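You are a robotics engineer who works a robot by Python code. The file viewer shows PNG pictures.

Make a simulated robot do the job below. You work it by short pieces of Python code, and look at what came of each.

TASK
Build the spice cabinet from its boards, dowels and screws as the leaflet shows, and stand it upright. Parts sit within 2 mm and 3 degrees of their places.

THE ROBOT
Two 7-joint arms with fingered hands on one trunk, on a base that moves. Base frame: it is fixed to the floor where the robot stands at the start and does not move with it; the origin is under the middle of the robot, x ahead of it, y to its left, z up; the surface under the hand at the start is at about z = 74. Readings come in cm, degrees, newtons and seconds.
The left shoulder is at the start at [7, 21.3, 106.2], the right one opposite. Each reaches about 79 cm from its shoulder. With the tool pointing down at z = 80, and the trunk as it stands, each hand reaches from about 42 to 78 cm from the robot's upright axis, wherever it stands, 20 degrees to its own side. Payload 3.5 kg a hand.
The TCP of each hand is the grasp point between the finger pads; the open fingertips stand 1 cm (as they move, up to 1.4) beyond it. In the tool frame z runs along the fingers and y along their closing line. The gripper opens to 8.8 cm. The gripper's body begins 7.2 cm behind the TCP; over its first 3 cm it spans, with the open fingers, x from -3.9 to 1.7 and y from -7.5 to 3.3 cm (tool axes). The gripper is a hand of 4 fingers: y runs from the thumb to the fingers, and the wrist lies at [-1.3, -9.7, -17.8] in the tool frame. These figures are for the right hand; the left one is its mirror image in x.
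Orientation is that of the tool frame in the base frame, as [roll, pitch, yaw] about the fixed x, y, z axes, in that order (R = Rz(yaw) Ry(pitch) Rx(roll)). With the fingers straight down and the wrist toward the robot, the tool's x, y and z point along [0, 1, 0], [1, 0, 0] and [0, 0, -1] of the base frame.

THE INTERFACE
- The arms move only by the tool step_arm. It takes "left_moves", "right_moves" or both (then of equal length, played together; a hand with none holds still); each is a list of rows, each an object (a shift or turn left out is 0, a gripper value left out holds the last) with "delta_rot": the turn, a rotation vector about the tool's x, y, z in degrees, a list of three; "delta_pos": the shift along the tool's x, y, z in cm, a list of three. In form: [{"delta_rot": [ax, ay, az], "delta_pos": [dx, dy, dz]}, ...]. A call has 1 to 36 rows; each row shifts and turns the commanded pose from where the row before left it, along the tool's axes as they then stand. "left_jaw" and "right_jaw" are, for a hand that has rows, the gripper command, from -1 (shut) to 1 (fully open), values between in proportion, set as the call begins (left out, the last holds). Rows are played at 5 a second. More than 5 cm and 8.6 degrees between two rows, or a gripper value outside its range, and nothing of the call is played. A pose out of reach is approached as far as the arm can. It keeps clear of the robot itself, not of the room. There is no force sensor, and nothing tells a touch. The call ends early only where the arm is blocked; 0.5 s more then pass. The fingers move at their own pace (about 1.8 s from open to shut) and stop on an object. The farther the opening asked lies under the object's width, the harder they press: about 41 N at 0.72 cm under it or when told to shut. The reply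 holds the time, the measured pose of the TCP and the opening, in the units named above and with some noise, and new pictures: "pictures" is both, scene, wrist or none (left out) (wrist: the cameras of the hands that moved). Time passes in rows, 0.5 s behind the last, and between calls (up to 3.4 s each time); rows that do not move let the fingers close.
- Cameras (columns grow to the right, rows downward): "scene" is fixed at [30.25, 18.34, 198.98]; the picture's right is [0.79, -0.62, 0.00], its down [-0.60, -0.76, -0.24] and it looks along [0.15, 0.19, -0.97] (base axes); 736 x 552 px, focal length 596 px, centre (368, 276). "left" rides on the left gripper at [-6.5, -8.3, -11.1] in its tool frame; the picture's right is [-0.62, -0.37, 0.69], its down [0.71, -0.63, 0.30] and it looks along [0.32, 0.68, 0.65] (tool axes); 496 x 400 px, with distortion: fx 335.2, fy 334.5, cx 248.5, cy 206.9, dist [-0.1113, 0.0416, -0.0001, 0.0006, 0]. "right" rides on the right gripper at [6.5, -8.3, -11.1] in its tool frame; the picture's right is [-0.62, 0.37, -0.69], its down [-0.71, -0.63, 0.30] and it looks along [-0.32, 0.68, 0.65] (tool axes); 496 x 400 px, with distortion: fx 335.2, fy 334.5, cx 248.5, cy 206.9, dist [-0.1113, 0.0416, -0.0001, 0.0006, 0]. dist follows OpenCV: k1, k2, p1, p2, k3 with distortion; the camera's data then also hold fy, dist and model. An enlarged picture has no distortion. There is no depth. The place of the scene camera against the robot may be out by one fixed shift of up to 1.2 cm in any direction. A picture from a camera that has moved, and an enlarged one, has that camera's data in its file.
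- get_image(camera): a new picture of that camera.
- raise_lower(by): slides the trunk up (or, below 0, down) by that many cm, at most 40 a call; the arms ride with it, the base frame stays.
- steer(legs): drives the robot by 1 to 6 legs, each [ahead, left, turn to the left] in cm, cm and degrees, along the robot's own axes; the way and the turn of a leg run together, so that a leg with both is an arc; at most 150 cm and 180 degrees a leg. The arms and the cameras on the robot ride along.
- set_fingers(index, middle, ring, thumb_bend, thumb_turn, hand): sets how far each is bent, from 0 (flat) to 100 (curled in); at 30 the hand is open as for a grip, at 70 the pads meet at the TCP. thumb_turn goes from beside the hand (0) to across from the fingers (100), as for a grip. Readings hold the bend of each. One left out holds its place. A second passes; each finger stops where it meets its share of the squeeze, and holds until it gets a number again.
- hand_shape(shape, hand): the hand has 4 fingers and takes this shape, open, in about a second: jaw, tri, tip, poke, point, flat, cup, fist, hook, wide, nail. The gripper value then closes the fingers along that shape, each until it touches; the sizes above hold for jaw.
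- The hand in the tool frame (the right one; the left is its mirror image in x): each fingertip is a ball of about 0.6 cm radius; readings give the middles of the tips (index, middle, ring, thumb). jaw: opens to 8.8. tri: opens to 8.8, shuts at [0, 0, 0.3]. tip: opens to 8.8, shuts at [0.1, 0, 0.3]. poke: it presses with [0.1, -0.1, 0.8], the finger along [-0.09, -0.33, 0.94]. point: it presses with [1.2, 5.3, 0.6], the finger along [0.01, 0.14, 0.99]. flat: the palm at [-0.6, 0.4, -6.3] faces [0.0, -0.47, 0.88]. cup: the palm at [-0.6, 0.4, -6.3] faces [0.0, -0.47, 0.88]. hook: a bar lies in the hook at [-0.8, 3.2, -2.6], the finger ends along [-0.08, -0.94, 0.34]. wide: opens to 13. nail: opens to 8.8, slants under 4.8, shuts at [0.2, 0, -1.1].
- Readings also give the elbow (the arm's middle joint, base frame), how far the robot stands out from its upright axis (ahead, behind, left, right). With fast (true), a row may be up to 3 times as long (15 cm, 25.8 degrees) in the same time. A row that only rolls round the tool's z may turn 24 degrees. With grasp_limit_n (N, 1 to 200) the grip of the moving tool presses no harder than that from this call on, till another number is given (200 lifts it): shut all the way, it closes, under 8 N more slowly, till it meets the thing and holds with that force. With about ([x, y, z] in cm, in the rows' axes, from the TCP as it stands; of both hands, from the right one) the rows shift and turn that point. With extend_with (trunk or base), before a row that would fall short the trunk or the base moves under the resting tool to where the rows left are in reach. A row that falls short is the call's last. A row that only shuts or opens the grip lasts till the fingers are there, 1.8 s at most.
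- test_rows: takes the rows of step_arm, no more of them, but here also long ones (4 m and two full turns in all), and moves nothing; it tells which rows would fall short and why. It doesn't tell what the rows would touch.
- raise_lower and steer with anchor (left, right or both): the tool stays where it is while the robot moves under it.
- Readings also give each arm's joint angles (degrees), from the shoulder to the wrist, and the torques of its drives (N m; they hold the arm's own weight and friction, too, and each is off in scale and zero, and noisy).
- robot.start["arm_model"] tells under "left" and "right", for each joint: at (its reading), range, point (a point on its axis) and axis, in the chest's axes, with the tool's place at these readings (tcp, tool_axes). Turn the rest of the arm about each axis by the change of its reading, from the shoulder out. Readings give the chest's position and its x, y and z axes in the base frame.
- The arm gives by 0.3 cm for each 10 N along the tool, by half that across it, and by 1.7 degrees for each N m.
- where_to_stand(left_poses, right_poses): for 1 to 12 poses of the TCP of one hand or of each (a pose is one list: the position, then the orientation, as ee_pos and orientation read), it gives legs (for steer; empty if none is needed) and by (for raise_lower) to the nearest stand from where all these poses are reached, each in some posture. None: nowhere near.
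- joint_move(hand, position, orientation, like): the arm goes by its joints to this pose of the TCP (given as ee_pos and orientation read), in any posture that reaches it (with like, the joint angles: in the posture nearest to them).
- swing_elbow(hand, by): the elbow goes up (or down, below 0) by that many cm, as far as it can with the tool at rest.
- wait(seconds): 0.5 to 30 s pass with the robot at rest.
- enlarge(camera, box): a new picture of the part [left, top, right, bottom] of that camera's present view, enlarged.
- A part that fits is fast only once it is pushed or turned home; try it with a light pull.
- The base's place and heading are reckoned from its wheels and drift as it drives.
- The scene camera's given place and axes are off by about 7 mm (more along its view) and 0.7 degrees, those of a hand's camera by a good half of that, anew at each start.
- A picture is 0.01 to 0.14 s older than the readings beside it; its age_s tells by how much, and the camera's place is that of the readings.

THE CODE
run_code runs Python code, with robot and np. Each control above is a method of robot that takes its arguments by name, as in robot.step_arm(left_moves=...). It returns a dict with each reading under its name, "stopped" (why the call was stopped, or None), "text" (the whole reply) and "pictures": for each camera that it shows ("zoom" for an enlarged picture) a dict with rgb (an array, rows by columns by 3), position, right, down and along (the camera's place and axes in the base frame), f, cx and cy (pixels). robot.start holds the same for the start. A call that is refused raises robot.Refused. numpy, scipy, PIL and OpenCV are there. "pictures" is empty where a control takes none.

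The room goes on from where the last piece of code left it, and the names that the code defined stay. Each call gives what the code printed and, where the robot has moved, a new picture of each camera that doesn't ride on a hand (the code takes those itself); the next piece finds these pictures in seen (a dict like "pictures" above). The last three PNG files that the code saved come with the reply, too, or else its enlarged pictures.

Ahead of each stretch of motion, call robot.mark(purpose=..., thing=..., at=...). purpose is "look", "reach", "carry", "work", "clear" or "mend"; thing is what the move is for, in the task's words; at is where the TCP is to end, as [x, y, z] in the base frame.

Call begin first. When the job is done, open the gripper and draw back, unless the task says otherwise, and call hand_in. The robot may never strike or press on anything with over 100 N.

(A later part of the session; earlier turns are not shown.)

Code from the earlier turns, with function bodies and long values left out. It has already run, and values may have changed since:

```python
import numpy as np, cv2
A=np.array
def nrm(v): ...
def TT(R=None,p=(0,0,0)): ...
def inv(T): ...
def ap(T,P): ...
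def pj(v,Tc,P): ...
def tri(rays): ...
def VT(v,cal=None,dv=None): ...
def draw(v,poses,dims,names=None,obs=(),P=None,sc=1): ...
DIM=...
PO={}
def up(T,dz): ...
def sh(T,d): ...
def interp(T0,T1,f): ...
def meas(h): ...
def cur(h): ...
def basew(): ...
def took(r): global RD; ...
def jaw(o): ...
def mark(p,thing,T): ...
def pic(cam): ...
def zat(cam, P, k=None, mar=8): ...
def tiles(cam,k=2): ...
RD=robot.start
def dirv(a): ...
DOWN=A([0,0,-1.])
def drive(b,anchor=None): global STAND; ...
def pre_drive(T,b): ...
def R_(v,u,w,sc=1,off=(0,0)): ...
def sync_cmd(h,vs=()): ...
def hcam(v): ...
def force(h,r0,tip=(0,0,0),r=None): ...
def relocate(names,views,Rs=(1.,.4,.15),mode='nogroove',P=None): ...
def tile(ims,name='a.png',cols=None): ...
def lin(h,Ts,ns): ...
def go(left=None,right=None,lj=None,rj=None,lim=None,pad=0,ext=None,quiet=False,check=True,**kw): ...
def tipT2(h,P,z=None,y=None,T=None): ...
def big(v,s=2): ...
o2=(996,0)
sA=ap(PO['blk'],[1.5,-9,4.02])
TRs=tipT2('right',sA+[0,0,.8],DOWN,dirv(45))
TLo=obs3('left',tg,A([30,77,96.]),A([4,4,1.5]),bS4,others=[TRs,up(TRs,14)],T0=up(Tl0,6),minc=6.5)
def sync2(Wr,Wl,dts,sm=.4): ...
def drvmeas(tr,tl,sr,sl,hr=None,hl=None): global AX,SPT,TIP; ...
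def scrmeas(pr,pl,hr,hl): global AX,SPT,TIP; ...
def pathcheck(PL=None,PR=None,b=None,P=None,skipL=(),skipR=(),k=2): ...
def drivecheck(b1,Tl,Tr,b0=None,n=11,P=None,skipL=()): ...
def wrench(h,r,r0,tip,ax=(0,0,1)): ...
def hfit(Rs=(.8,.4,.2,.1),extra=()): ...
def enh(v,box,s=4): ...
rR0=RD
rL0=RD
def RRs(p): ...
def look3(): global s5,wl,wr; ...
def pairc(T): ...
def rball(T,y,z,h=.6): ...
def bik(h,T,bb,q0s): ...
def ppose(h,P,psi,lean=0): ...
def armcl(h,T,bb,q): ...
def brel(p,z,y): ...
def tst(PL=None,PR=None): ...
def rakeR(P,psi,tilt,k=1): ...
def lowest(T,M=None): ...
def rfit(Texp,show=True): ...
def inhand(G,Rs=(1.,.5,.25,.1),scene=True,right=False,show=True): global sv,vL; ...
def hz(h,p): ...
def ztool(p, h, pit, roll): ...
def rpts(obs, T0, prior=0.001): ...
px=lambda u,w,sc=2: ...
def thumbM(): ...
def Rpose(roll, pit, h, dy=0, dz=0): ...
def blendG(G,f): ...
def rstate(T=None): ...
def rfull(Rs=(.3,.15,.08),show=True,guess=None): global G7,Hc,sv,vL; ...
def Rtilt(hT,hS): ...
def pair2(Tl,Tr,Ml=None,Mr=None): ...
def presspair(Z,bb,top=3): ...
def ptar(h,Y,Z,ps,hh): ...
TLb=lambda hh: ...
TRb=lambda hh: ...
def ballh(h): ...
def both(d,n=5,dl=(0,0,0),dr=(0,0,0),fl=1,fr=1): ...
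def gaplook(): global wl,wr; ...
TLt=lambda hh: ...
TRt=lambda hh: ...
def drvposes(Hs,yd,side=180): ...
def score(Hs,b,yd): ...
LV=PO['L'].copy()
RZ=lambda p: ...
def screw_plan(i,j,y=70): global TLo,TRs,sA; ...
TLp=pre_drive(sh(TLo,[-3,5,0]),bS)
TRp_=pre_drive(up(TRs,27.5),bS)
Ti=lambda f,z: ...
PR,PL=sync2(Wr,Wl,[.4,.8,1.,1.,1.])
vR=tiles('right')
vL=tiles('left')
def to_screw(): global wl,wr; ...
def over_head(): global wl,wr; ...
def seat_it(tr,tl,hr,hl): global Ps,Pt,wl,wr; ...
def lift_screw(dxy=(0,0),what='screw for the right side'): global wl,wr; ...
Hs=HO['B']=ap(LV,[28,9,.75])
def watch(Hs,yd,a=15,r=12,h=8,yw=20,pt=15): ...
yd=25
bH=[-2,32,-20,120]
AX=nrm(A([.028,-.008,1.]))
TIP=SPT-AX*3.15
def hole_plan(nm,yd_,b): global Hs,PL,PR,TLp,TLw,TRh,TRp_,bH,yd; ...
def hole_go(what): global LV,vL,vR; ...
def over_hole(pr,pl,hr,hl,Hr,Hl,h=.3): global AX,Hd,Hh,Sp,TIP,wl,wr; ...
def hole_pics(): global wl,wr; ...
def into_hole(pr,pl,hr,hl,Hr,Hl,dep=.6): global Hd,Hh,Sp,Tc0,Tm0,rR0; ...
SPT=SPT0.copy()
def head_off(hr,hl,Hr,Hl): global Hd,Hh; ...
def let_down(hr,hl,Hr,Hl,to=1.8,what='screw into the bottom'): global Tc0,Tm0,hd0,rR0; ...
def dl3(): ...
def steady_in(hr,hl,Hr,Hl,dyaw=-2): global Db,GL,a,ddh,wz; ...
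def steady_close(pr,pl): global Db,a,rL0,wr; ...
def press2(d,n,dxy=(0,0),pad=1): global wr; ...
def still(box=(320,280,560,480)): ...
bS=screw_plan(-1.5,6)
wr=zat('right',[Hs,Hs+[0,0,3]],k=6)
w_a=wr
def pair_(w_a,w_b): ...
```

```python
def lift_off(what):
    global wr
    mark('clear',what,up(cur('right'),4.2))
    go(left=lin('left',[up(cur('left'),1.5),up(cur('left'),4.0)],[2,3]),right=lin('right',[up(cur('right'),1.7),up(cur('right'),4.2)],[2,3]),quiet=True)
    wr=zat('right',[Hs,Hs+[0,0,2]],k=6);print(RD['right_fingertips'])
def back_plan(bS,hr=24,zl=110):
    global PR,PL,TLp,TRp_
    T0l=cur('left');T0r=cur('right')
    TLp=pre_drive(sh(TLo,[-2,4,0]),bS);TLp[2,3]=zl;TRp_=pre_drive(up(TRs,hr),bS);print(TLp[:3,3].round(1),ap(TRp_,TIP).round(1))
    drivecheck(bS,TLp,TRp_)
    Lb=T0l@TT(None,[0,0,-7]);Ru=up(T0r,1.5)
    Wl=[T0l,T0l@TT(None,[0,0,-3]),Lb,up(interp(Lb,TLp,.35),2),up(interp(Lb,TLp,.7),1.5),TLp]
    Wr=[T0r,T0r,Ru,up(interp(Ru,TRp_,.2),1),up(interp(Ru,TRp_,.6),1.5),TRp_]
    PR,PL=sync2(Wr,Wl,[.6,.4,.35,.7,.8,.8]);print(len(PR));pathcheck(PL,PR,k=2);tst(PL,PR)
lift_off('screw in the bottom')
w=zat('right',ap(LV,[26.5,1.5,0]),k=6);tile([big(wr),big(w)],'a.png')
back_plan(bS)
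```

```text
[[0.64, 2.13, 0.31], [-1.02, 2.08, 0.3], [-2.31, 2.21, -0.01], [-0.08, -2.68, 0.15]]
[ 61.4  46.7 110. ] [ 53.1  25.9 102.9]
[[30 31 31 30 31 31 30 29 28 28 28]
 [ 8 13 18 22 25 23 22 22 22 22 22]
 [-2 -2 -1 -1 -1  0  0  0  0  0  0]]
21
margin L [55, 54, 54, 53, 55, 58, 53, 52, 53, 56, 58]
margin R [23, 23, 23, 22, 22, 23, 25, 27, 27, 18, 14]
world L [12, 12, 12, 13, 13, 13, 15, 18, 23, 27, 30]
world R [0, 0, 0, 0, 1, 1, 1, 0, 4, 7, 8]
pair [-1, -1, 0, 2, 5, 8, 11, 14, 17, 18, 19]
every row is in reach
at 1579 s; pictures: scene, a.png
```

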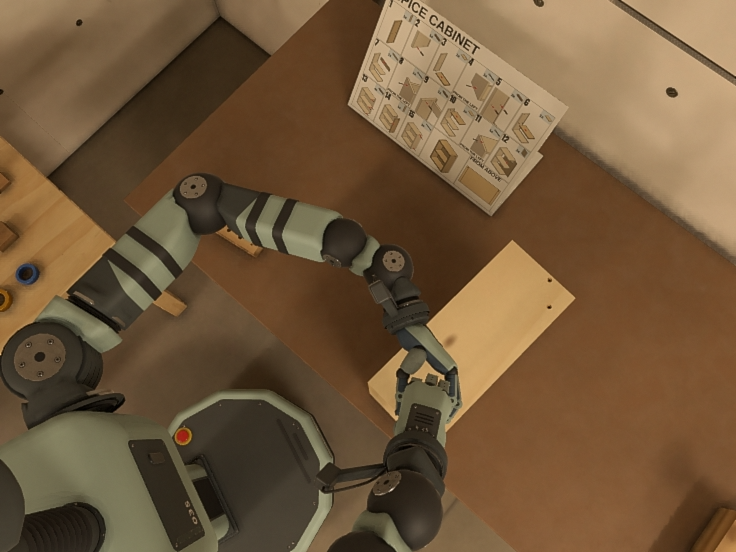

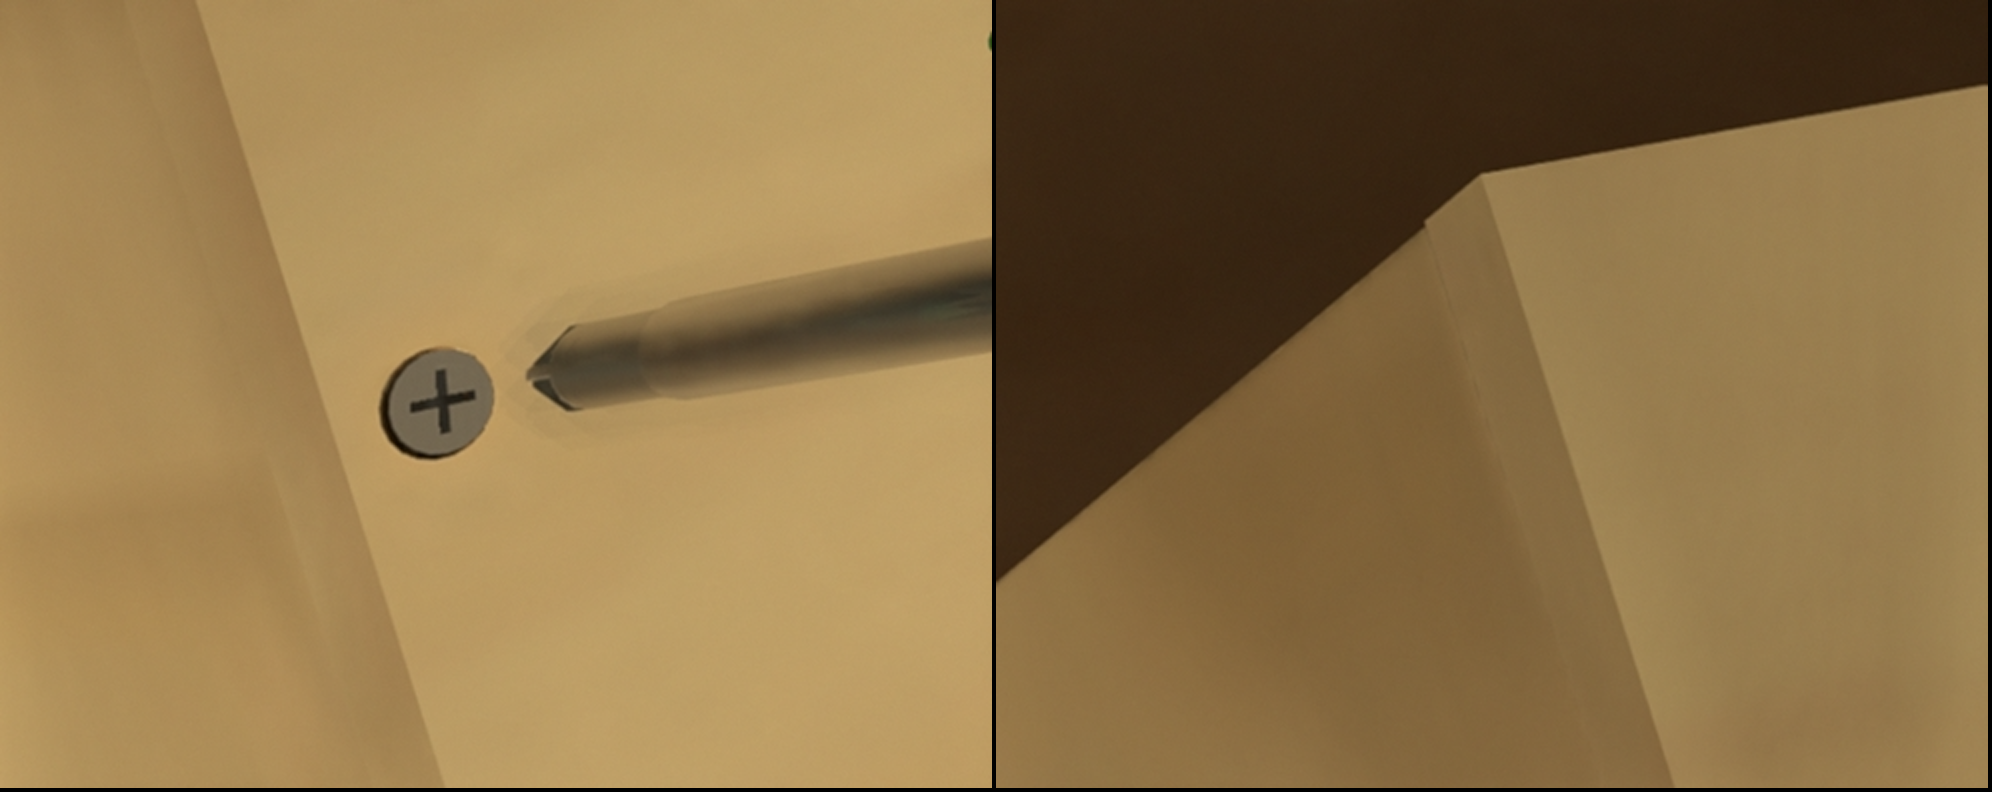

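```python
def back_go(what):
    global vR,vL
    mark('reach',what,TRs)
    go(left=PL,right=PR,lj=jaw(6.4));print(RD['right_fingertips']);drive(bS[:3])
    vR=tiles('right');vL=tiles('left')
    relocate(['blk'],vR+vL,Rs=(1.5,.7,.3,.15));sync_cmd('left',vL);sync_cmd('right',vR)
    tile([big(draw(pic('right'),PO,DIM,['blk'],P=[ap(meas('right'),TIP),sA])),big(draw(pic('left'),PO,DIM,['blk'],P=[ap(meas('right'),TIP)]))],'a.png');print(RD['right_fingertips'],basew())
back_go('screw for the rail')
```

```text
left t 1586 p [ 61.36  46.82 109.96] dp [-0.05  0.16 -0.04] dr [ 0.14  0.04 -0.11] open 6.29 q [77, 83, 95, 86, 8, -40, -26] elb [ 28.  75. 119.]
right t 1586 p [ 53.03  26.56 120.47] dp [-0.07  0.1   0.12] dr [-0.1  -0.09  0.2 ] open 2.52 q [136, -8, 65, 63, 46, -31, -45] elb [ 19.   9. 140.]
[[0.64, 2.13, 0.31], [-1.02, 2.08, 0.3], [-2.34, 2.24, -0.03], [-0.28, -2.62, 0.23]]
base [ -0.3  37.7  24.4 119.9]
edges 35 med 0.003 p90 0.086 | pts 0 med 0.000 max 0.000
stand 33 shift at work [ 0.51  0.22 -0.  ] yaw 0.60 [0.24 0.1  0.17]
[[0.5, 2.03, 0.32], [-0.64, 2.21, 0.34], [-2.34, 2.24, -0.03], [-0.28, -2.62, 0.23]] [ -0.19365015  37.39873421  24.95235399 119.89      ]
at 1588 s; pictures: scene, a.png
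```

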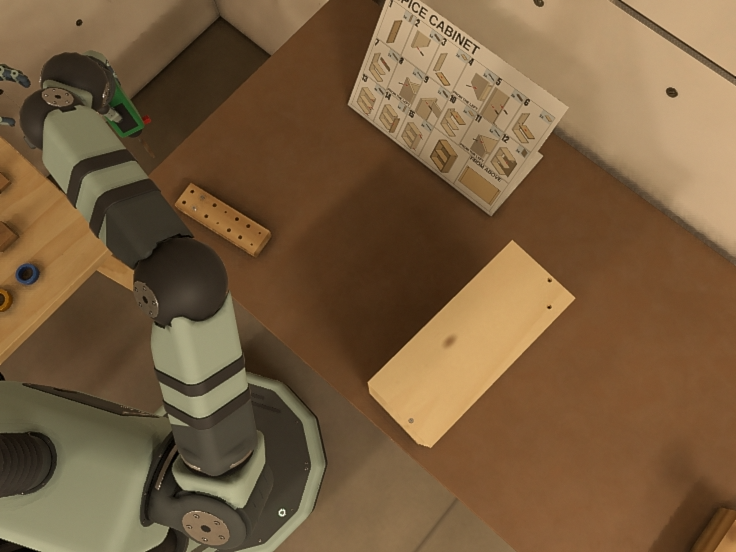

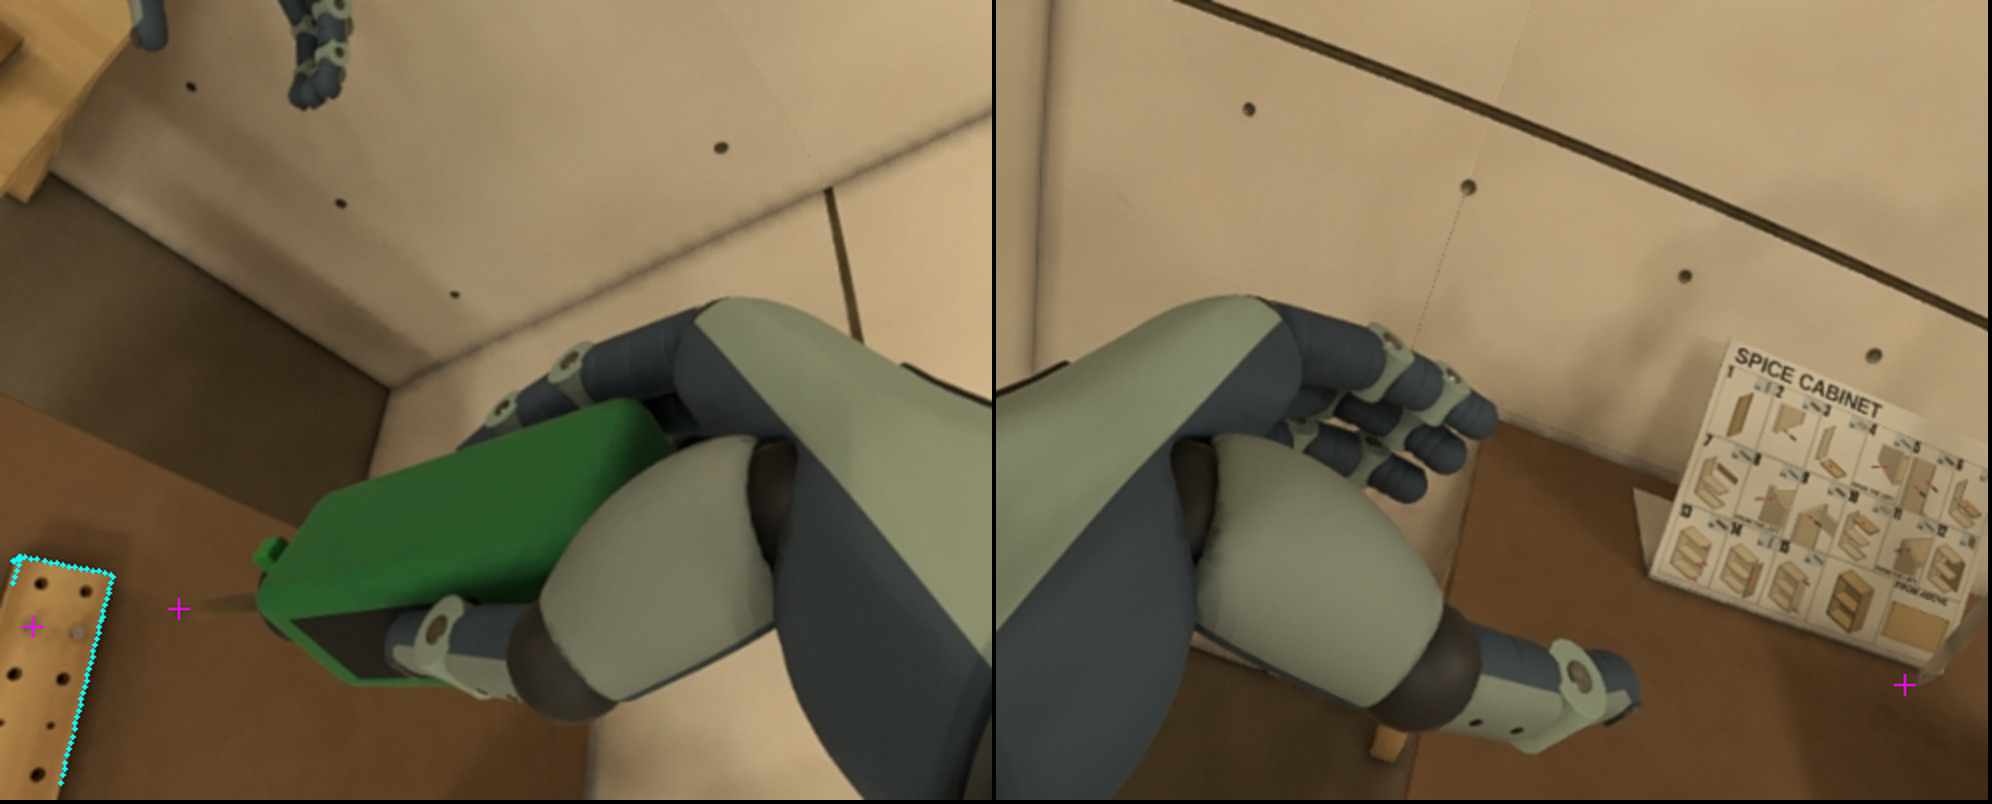

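```python
def tip_upd(pr,pl):
    global TIP,AX,SPT,TRs
    v1=pic('right');v2=pic('left');P,e=tri([R_(v1,*pr,2),R_(v2,*pl,2,o2)]);tn=ap(inv(hcam(v1)),P);print('tip',tn.round(2),np.round(e,2))
    AX=nrm(tn-A([-.55,-.25,0]));TIP=tn;SPT=TIP+AX*3.15;TRs=tipT2('right',sA+[0,0,.8],DOWN,dirv(70))
tip_upd((194,609),(1917,682));to_screw()
q=(pj(wr,VT(wr),A([sA]))[0]*2).astype(int)//20*20;box=(q[0]-100,q[1]-140,q[0]+200,q[1]+80);print('box',box);tile([enh(wr,box,4)],'b.png')
```

```text
tip [ 0.1  -0.17 16.84] [0.32 0.32]
margin L [58, 62, 48, 42, 41]
margin R [15, 18, 20, 20, 20]
world L [28, 20, 11, 6, 5]
world R [22, 14, 6, 0, 0]
pair [19, 17, 15, 15, 15]
left t 1591 p [36.09 88.66 86.87] dp [-0.16  0.04 -0.13] dr [ 0.11  0.01 -0.08] open 6.29 q [48, 60, 87, 62, -30, -41, -25] elb [ -1.  87. 108.]
right t 1591 p [42.72 72.47 96.29] dp [ 0.04 -0.04 -0.05] dr [ 0.04 -0.1  -0.05] open 2.48 q [112, -8, 56, 78, 33, 0, -42] elb [ 37.  38. 129.]
[[0.47, 1.98, 0.25], [-0.84, 2.09, 0.29], [-2.34, 2.24, -0.03], [-0.28, -2.62, 0.23]]
pred right [[405. 409.]
 [442. 410.]] left [[1300.  584.]
 [1403.  522.]]
box (np.int64(300), np.int64(260), np.int64(600), np.int64(480))
at 1591 s; pictures: scene, a.png, b.png
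```

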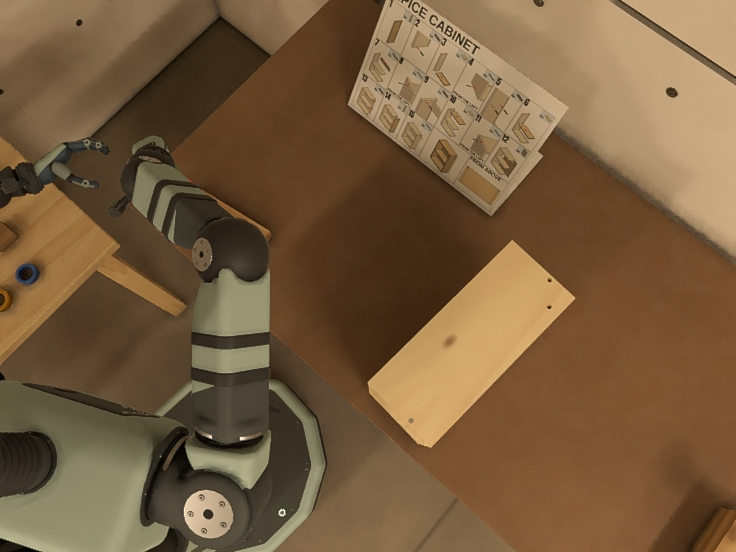

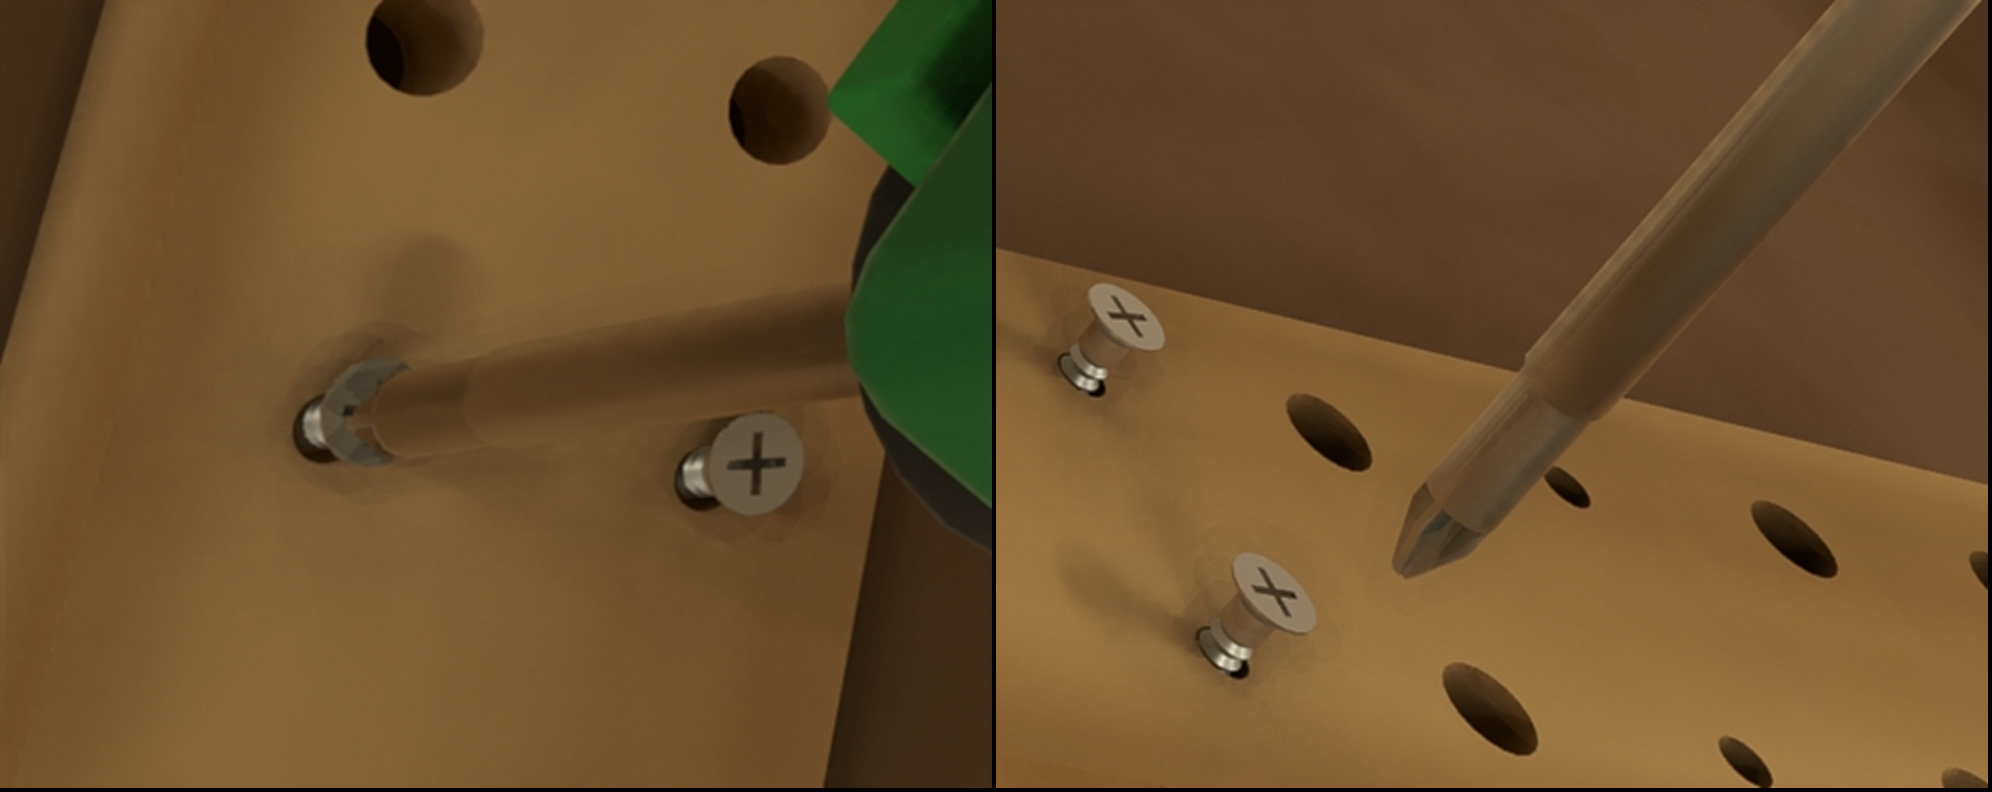

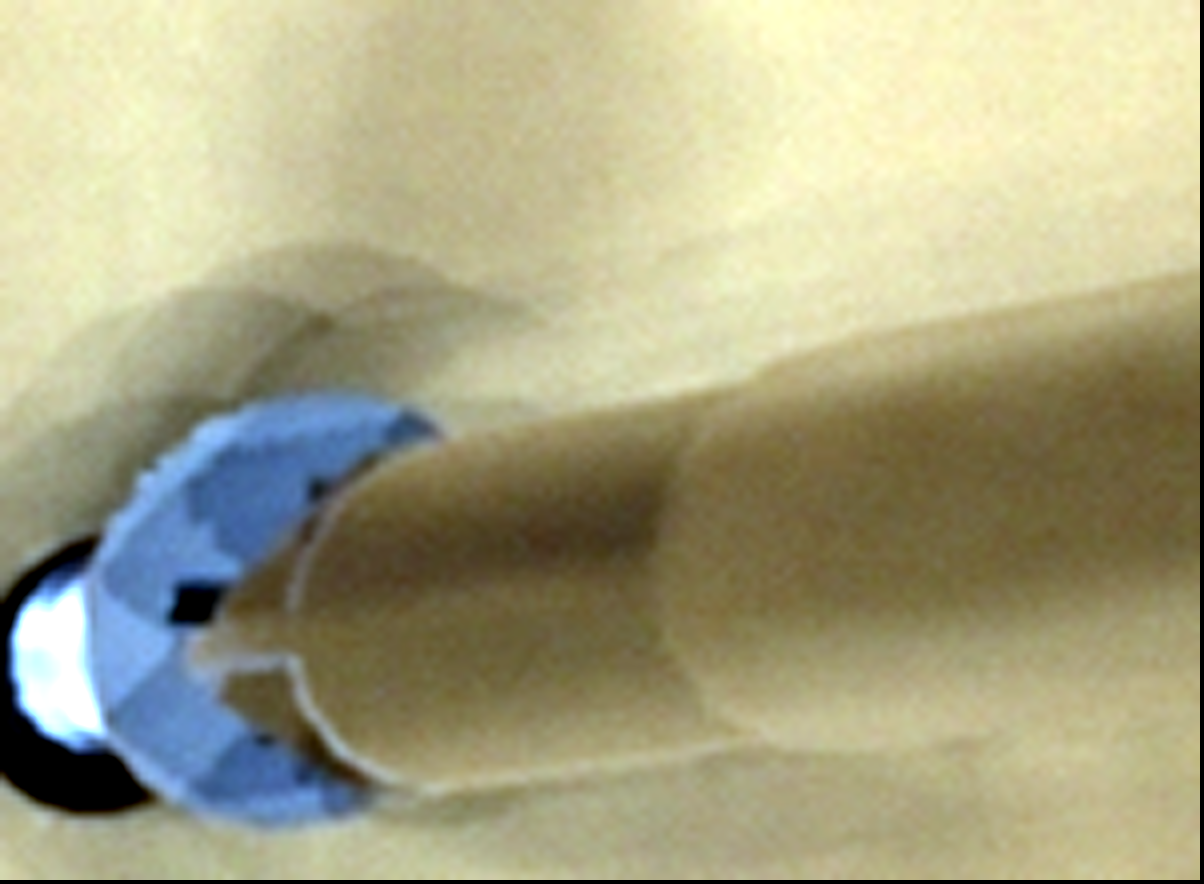

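```python
Pt,d,Ps=drvmeas((355.5,422.5),(1402,571),[(500,347),(845,286),(520,446),(855,398)],[(1526,356),(1833,2),(1605,415),(1980,3)],(374.3,412.5),(1274,593))
over_head()
```

```text
tip [42.61 71.81 78.98] [0.104 0.104] dir [-0.038 -0.003 -0.999] TIP [ 0.39 -0.4  17.17] AX [ 0.073 -0.013  0.997]
head [43.1  72.12 77.81] [0.101 0.101] [ 0.49  0.31 -1.17]
box (np.int64(300), np.int64(280), np.int64(600), np.int64(480))
at 1593 s; pictures: scene, a.png, b.png
```

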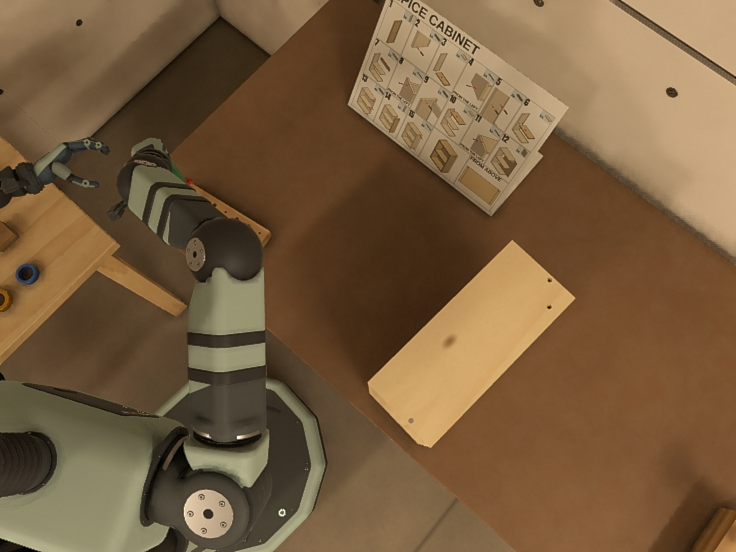

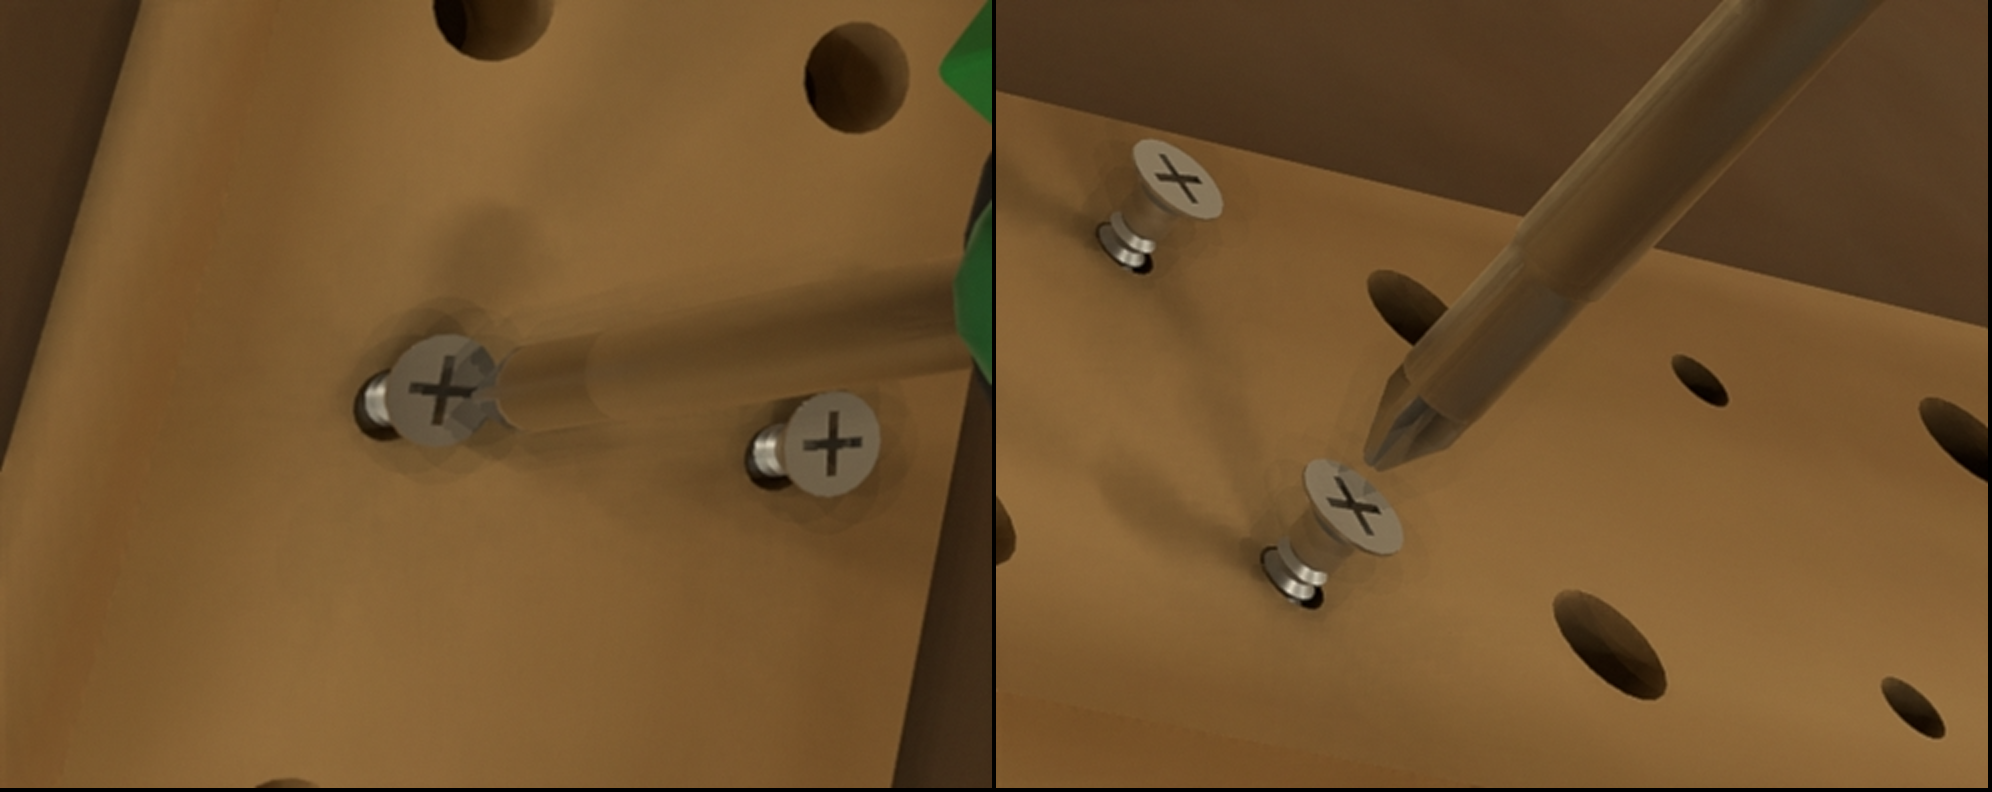

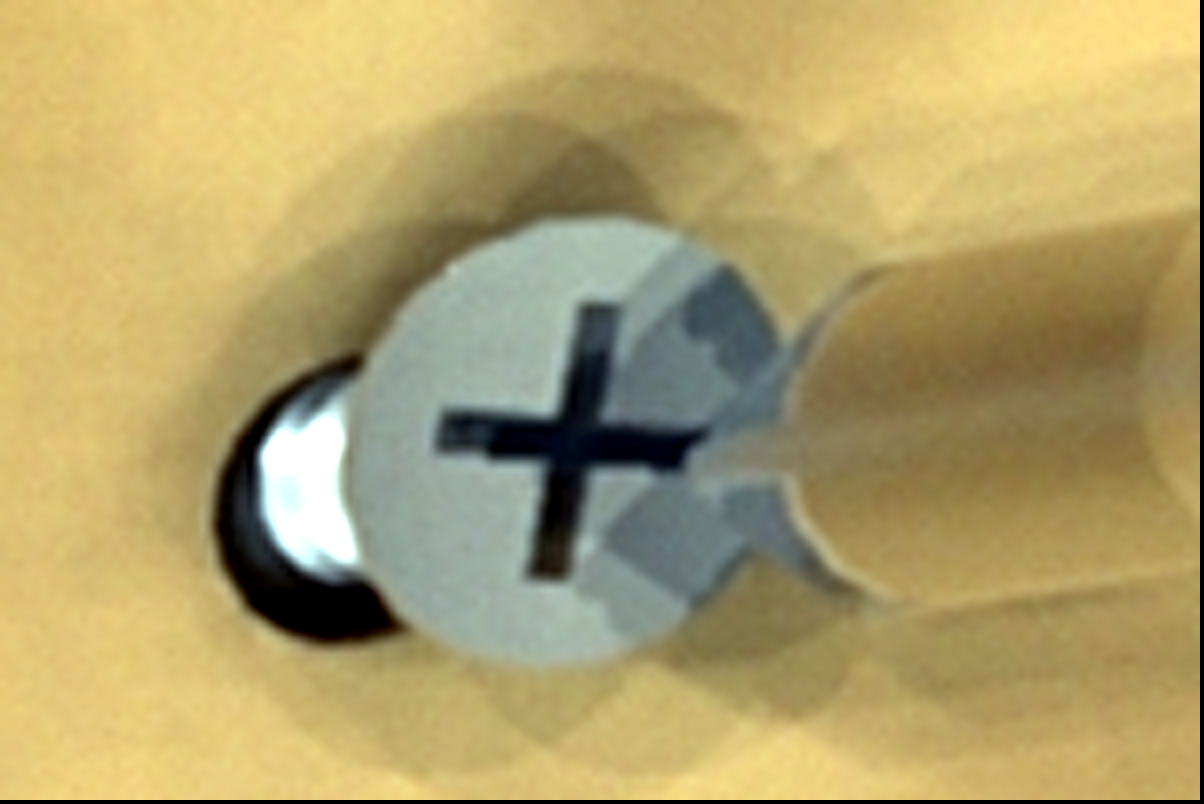

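```python
seat_it((479,396),(1373,463),(443.5,390.3),(1353,507))
```

```text
[-0.14  0.02 -0.34] [0.048 0.048 0.036 0.036]
right t 1594 p [42.52 73.04 94.86] dp [0.11 0.26 0.49] dr [-0.15 -0.26 -0.01] open 2.51 q [110, -10, 55, 77, 32, 3, -42] elb [ 37.  39. 128.]
[-0.  -1.1 -8.3]
at 1595 s; pictures: scene, a.png
```

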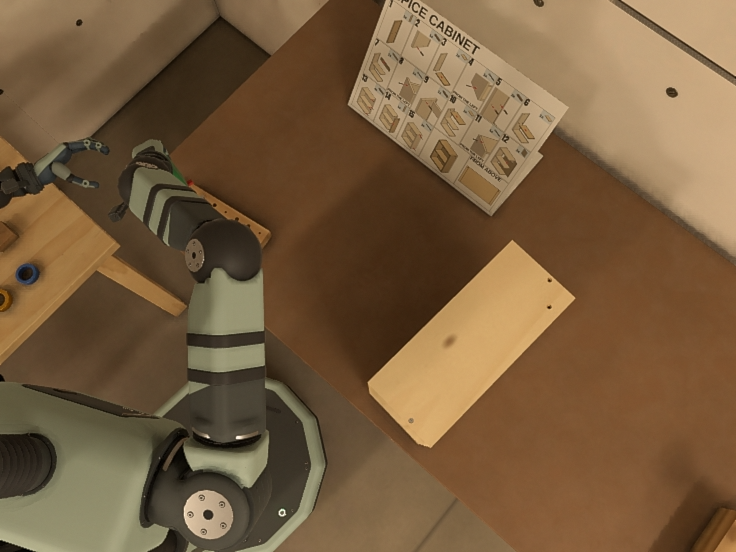

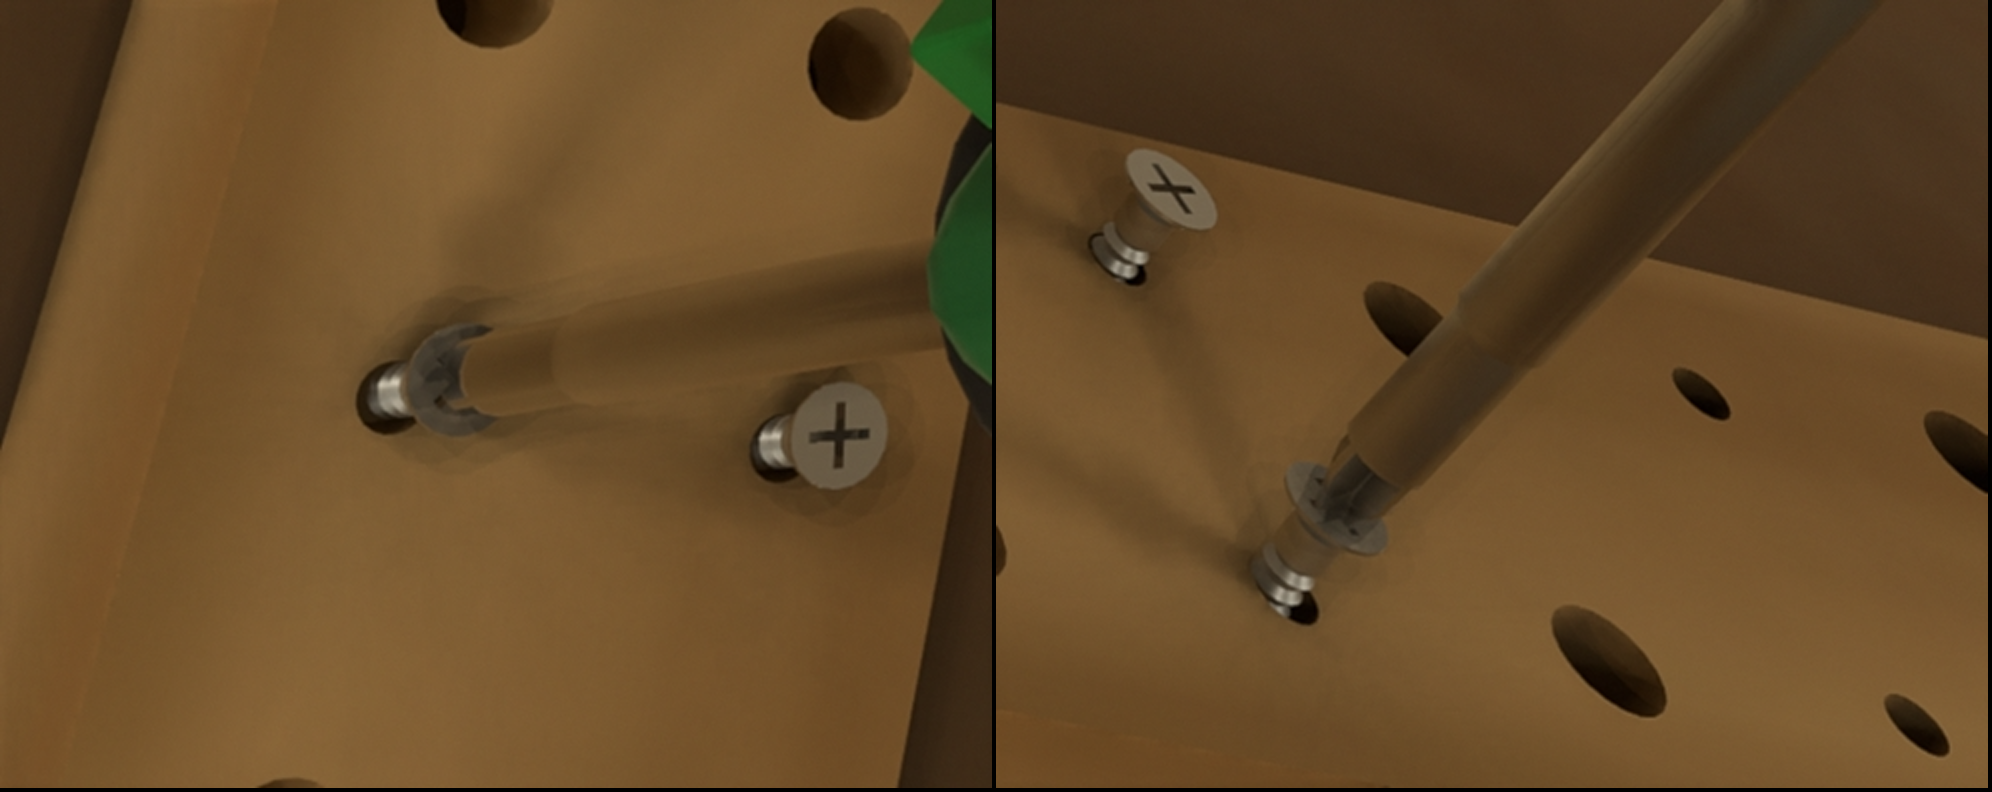

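```python
lift_screw((-.06,-.1),'screw for the top')
s=hfit(Rs=(.3,.15,.1));LV=PO['L'].copy()
HO={'B':ap(LV,[28,9,.75]),'T':ap(LV,[28,9,33.25]),'Ra':ap(LV,[28,11.95,29.8])}
def score2(Hs,b,yd):
    r=score(Hs,b,yd)
    if not r: return 0
    m,_=bik('left',watch(Hs,yd,10,12,8,5,15),b,[r[2]]);m2,_=bik('right',up(drvposes(Hs,yd)[0],6.4),b,[r[1]]);return min(r[0],m,m2)
for b in([14,24,-10],[14,20,-8],[14,20,-14],[14,16,-10],[14,16,-2],[12,18,-6],[14,24,-18]):
    b=b+[120];print(b,[(dy,score2(HO['T'],b,b[2]+dy),score2(HO['Ra'],b,b[2]+dy)) for dy in(40,50,60)])
```

```text
right t 1598 p [42.49 72.76 99.83] dp [ 0.15  0.08 -0.04] dr [-0.27 -0.01 -0.02] open 2.51 q [117, -9, 58, 79, 35, -2, -40] elb [ 36.  38. 132.]
[[0.47, 2.07, 0.24], [-0.84, 2.09, 0.29], [-2.31, 2.19, 0.09], [-0.16, -2.55, 0.21]]
cab moved [ 0.   -0.01 -0.05 -0.06 -0.   -0.  ] origin [38.4  17.96 73.98]
[14, 24, -10, 120] [(40, 0, 20), (50, 30, 27), (60, 33, 28)]
[14, 20, -8, 120] [(40, 0, 25), (50, 30, 26), (60, 32, 28)]
[14, 20, -14, 120] [(40, 0, 24), (50, 29, 28), (60, 29, 30)]
[14, 16, -10, 120] [(40, -7, 25), (50, 30, 27), (60, 31, 29)]
[14, 16, -2, 120] [(40, 0, 23), (50, 28, 25), (60, 31, 27)]
[12, 18, -6, 120] [(40, 0, 10), (50, 32, 27), (60, 35, 30)]
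[14, 24, -18, 120] [(40, 0, 2), (50, 26, 29), (60, 26, 32)]
at 1598 s; pictures: scene, a.png
```

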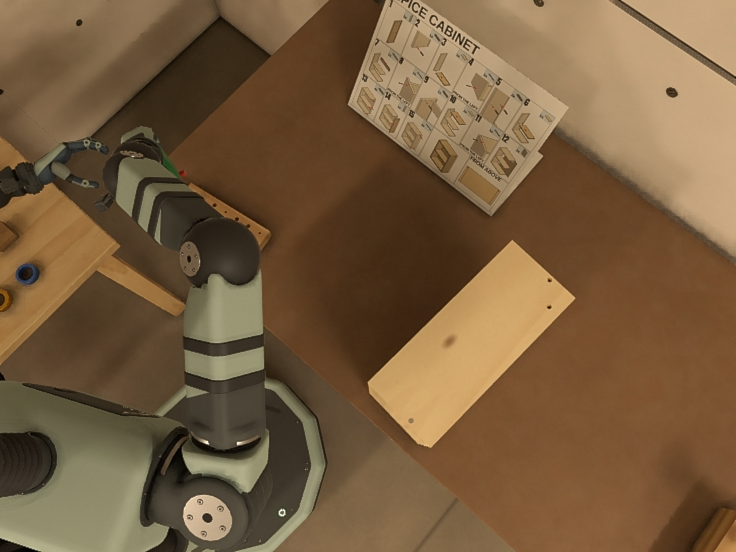

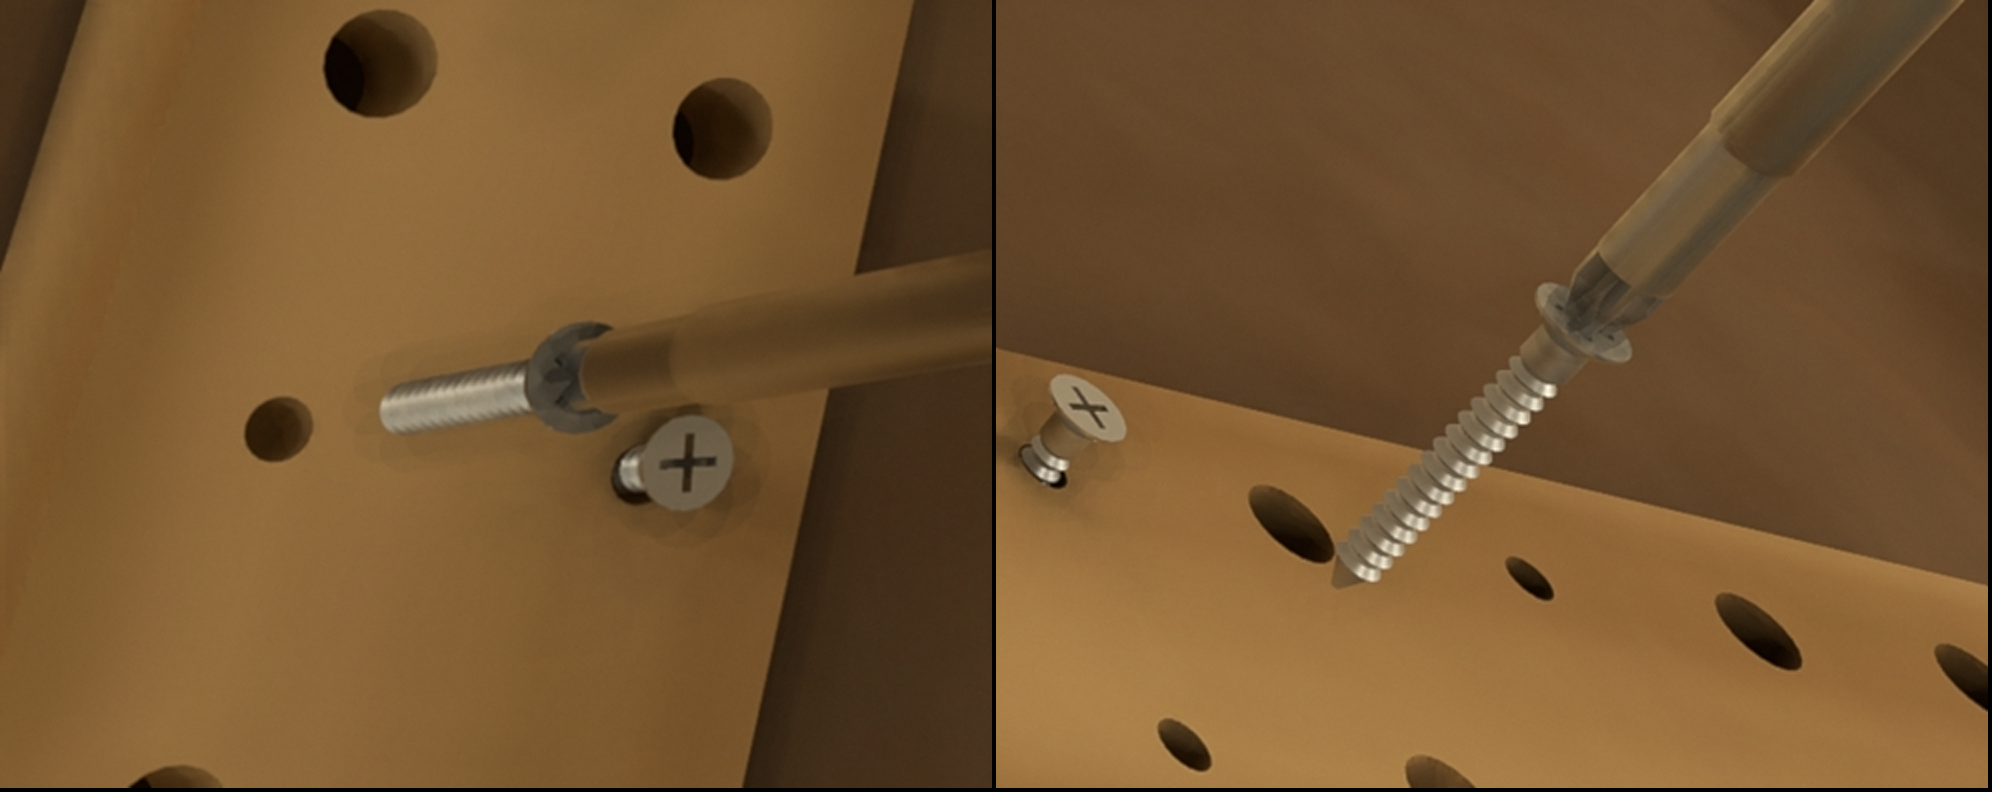

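```python
Sp,Hd=scrmeas((387,412),(1336,585),(581,377),(1583,322))
AX=hcam(wr)[:3,:3].T@nrm(Sp-Hd);TIP=SPT-AX*3.15
hole_plan('T',48,[13.5,24,-10,120]);print(score2(Hs,bH,yd))
```

```text
SPT [ 0.58 -0.42 20.62] len 3.51 ax [ 0.064 -0.016  0.998] dir [ 0.008 -0.011 -1.   ] [0.002 0.002 0.003 0.003]
[ 56.4  67.5 112. ] [ 57.   55.5 105.2]
[[33 32 32 30 28 26 24 19 15 12 10]
 [25 24 24 24 21 16 12  7  3  3  3]
 [ 0  2  3  5  6  8  9 10 11 13 14]]
19
margin L [46, 47, 52, 59, 58, 58, 61, 67, 59, 54]
margin R [20, 20, 23, 26, 29, 32, 33, 33, 33, 33]
world L [6, 8, 13, 17, 21, 25, 28, 31, 33, 33]
world R [2, 5, 9, 13, 17, 20, 24, 25, 25, 25]
pair [15, 15, 15, 15, 14, 13, 12, 11, 11, 10]
every row is in reach
33
at 1598 s; pictures: scene
```

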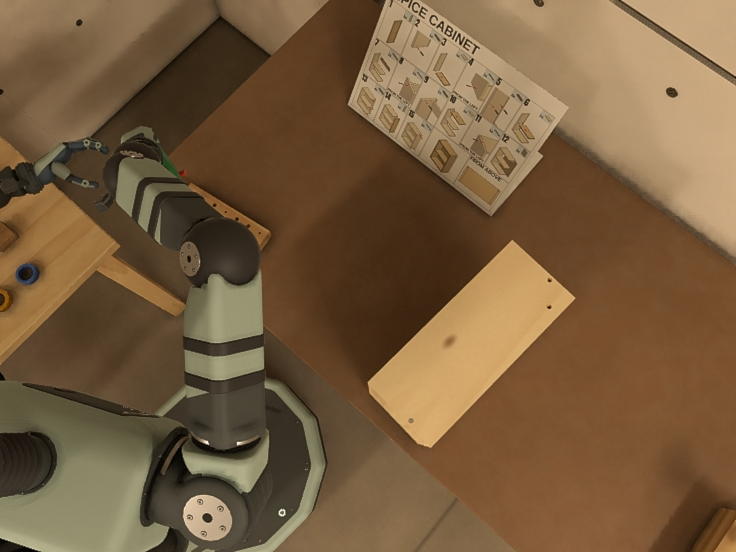

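```python
hole_go('screw for the top')
wl=zat('left',[Hs,ap(meas('right'),TIP)],k=5);wr=zat('right',[Hs,ap(meas('right'),TIP)],k=6);tile([big(wr),big(wl)],'b.png')
```

```text
left t 1603 p [ 56.26  67.47 111.86] dp [-0.1  -0.05 -0.12] dr [-0.12  0.14  0.32] open 6.29 q [87, 35, 88, 67, 11, -36, -19] elb [ 15.  84. 119.]
right t 1603 p [ 56.4   55.87 126.05] dp [0.15 0.14 0.25] dr [-0.07  0.18 -0.08] open 2.48 q [139, 15, 52, 62, 39, -52, -74] elb [ 36.  25. 141.]
base [ 13.7  23.5  -9.5 120.1]
edges 70 med 0.021 p90 0.039 | pts 4 med 0.013 max 0.025
stand 34 shift at work [-0.41 -0.24 -0.  ] yaw -0.47 [0.05 0.07 0.13]
left t 1606 p [ 77.23  16.32 111.74] dp [ 0.11 -0.02 -0.09] dr [ 0.14 -0.02 -0.03] open 6.29 q [88, 35, 88, 66, 12, -37, -19] elb [ 52.  53. 119.]
right t 1606 p [ 70.48   6.72 126.09] dp [-0.01  0.08  0.07] dr [-0.02 -0.02 -0.06] open 2.48 q [140, 15, 53, 62, 40, -51, -74] elb [ 36.  -7. 141.]
[[0.49, 2.04, 0.29], [-0.96, 2.15, 0.33], [-2.44, 2.2, -0.05], [-0.32, -2.6, 0.25]] [ 13.43453383  23.53874084 -10.02255384 120.07      ] [ 0.22 -0.02  3.49]
at 1606 s; pictures: scene, a.png, b.png
```

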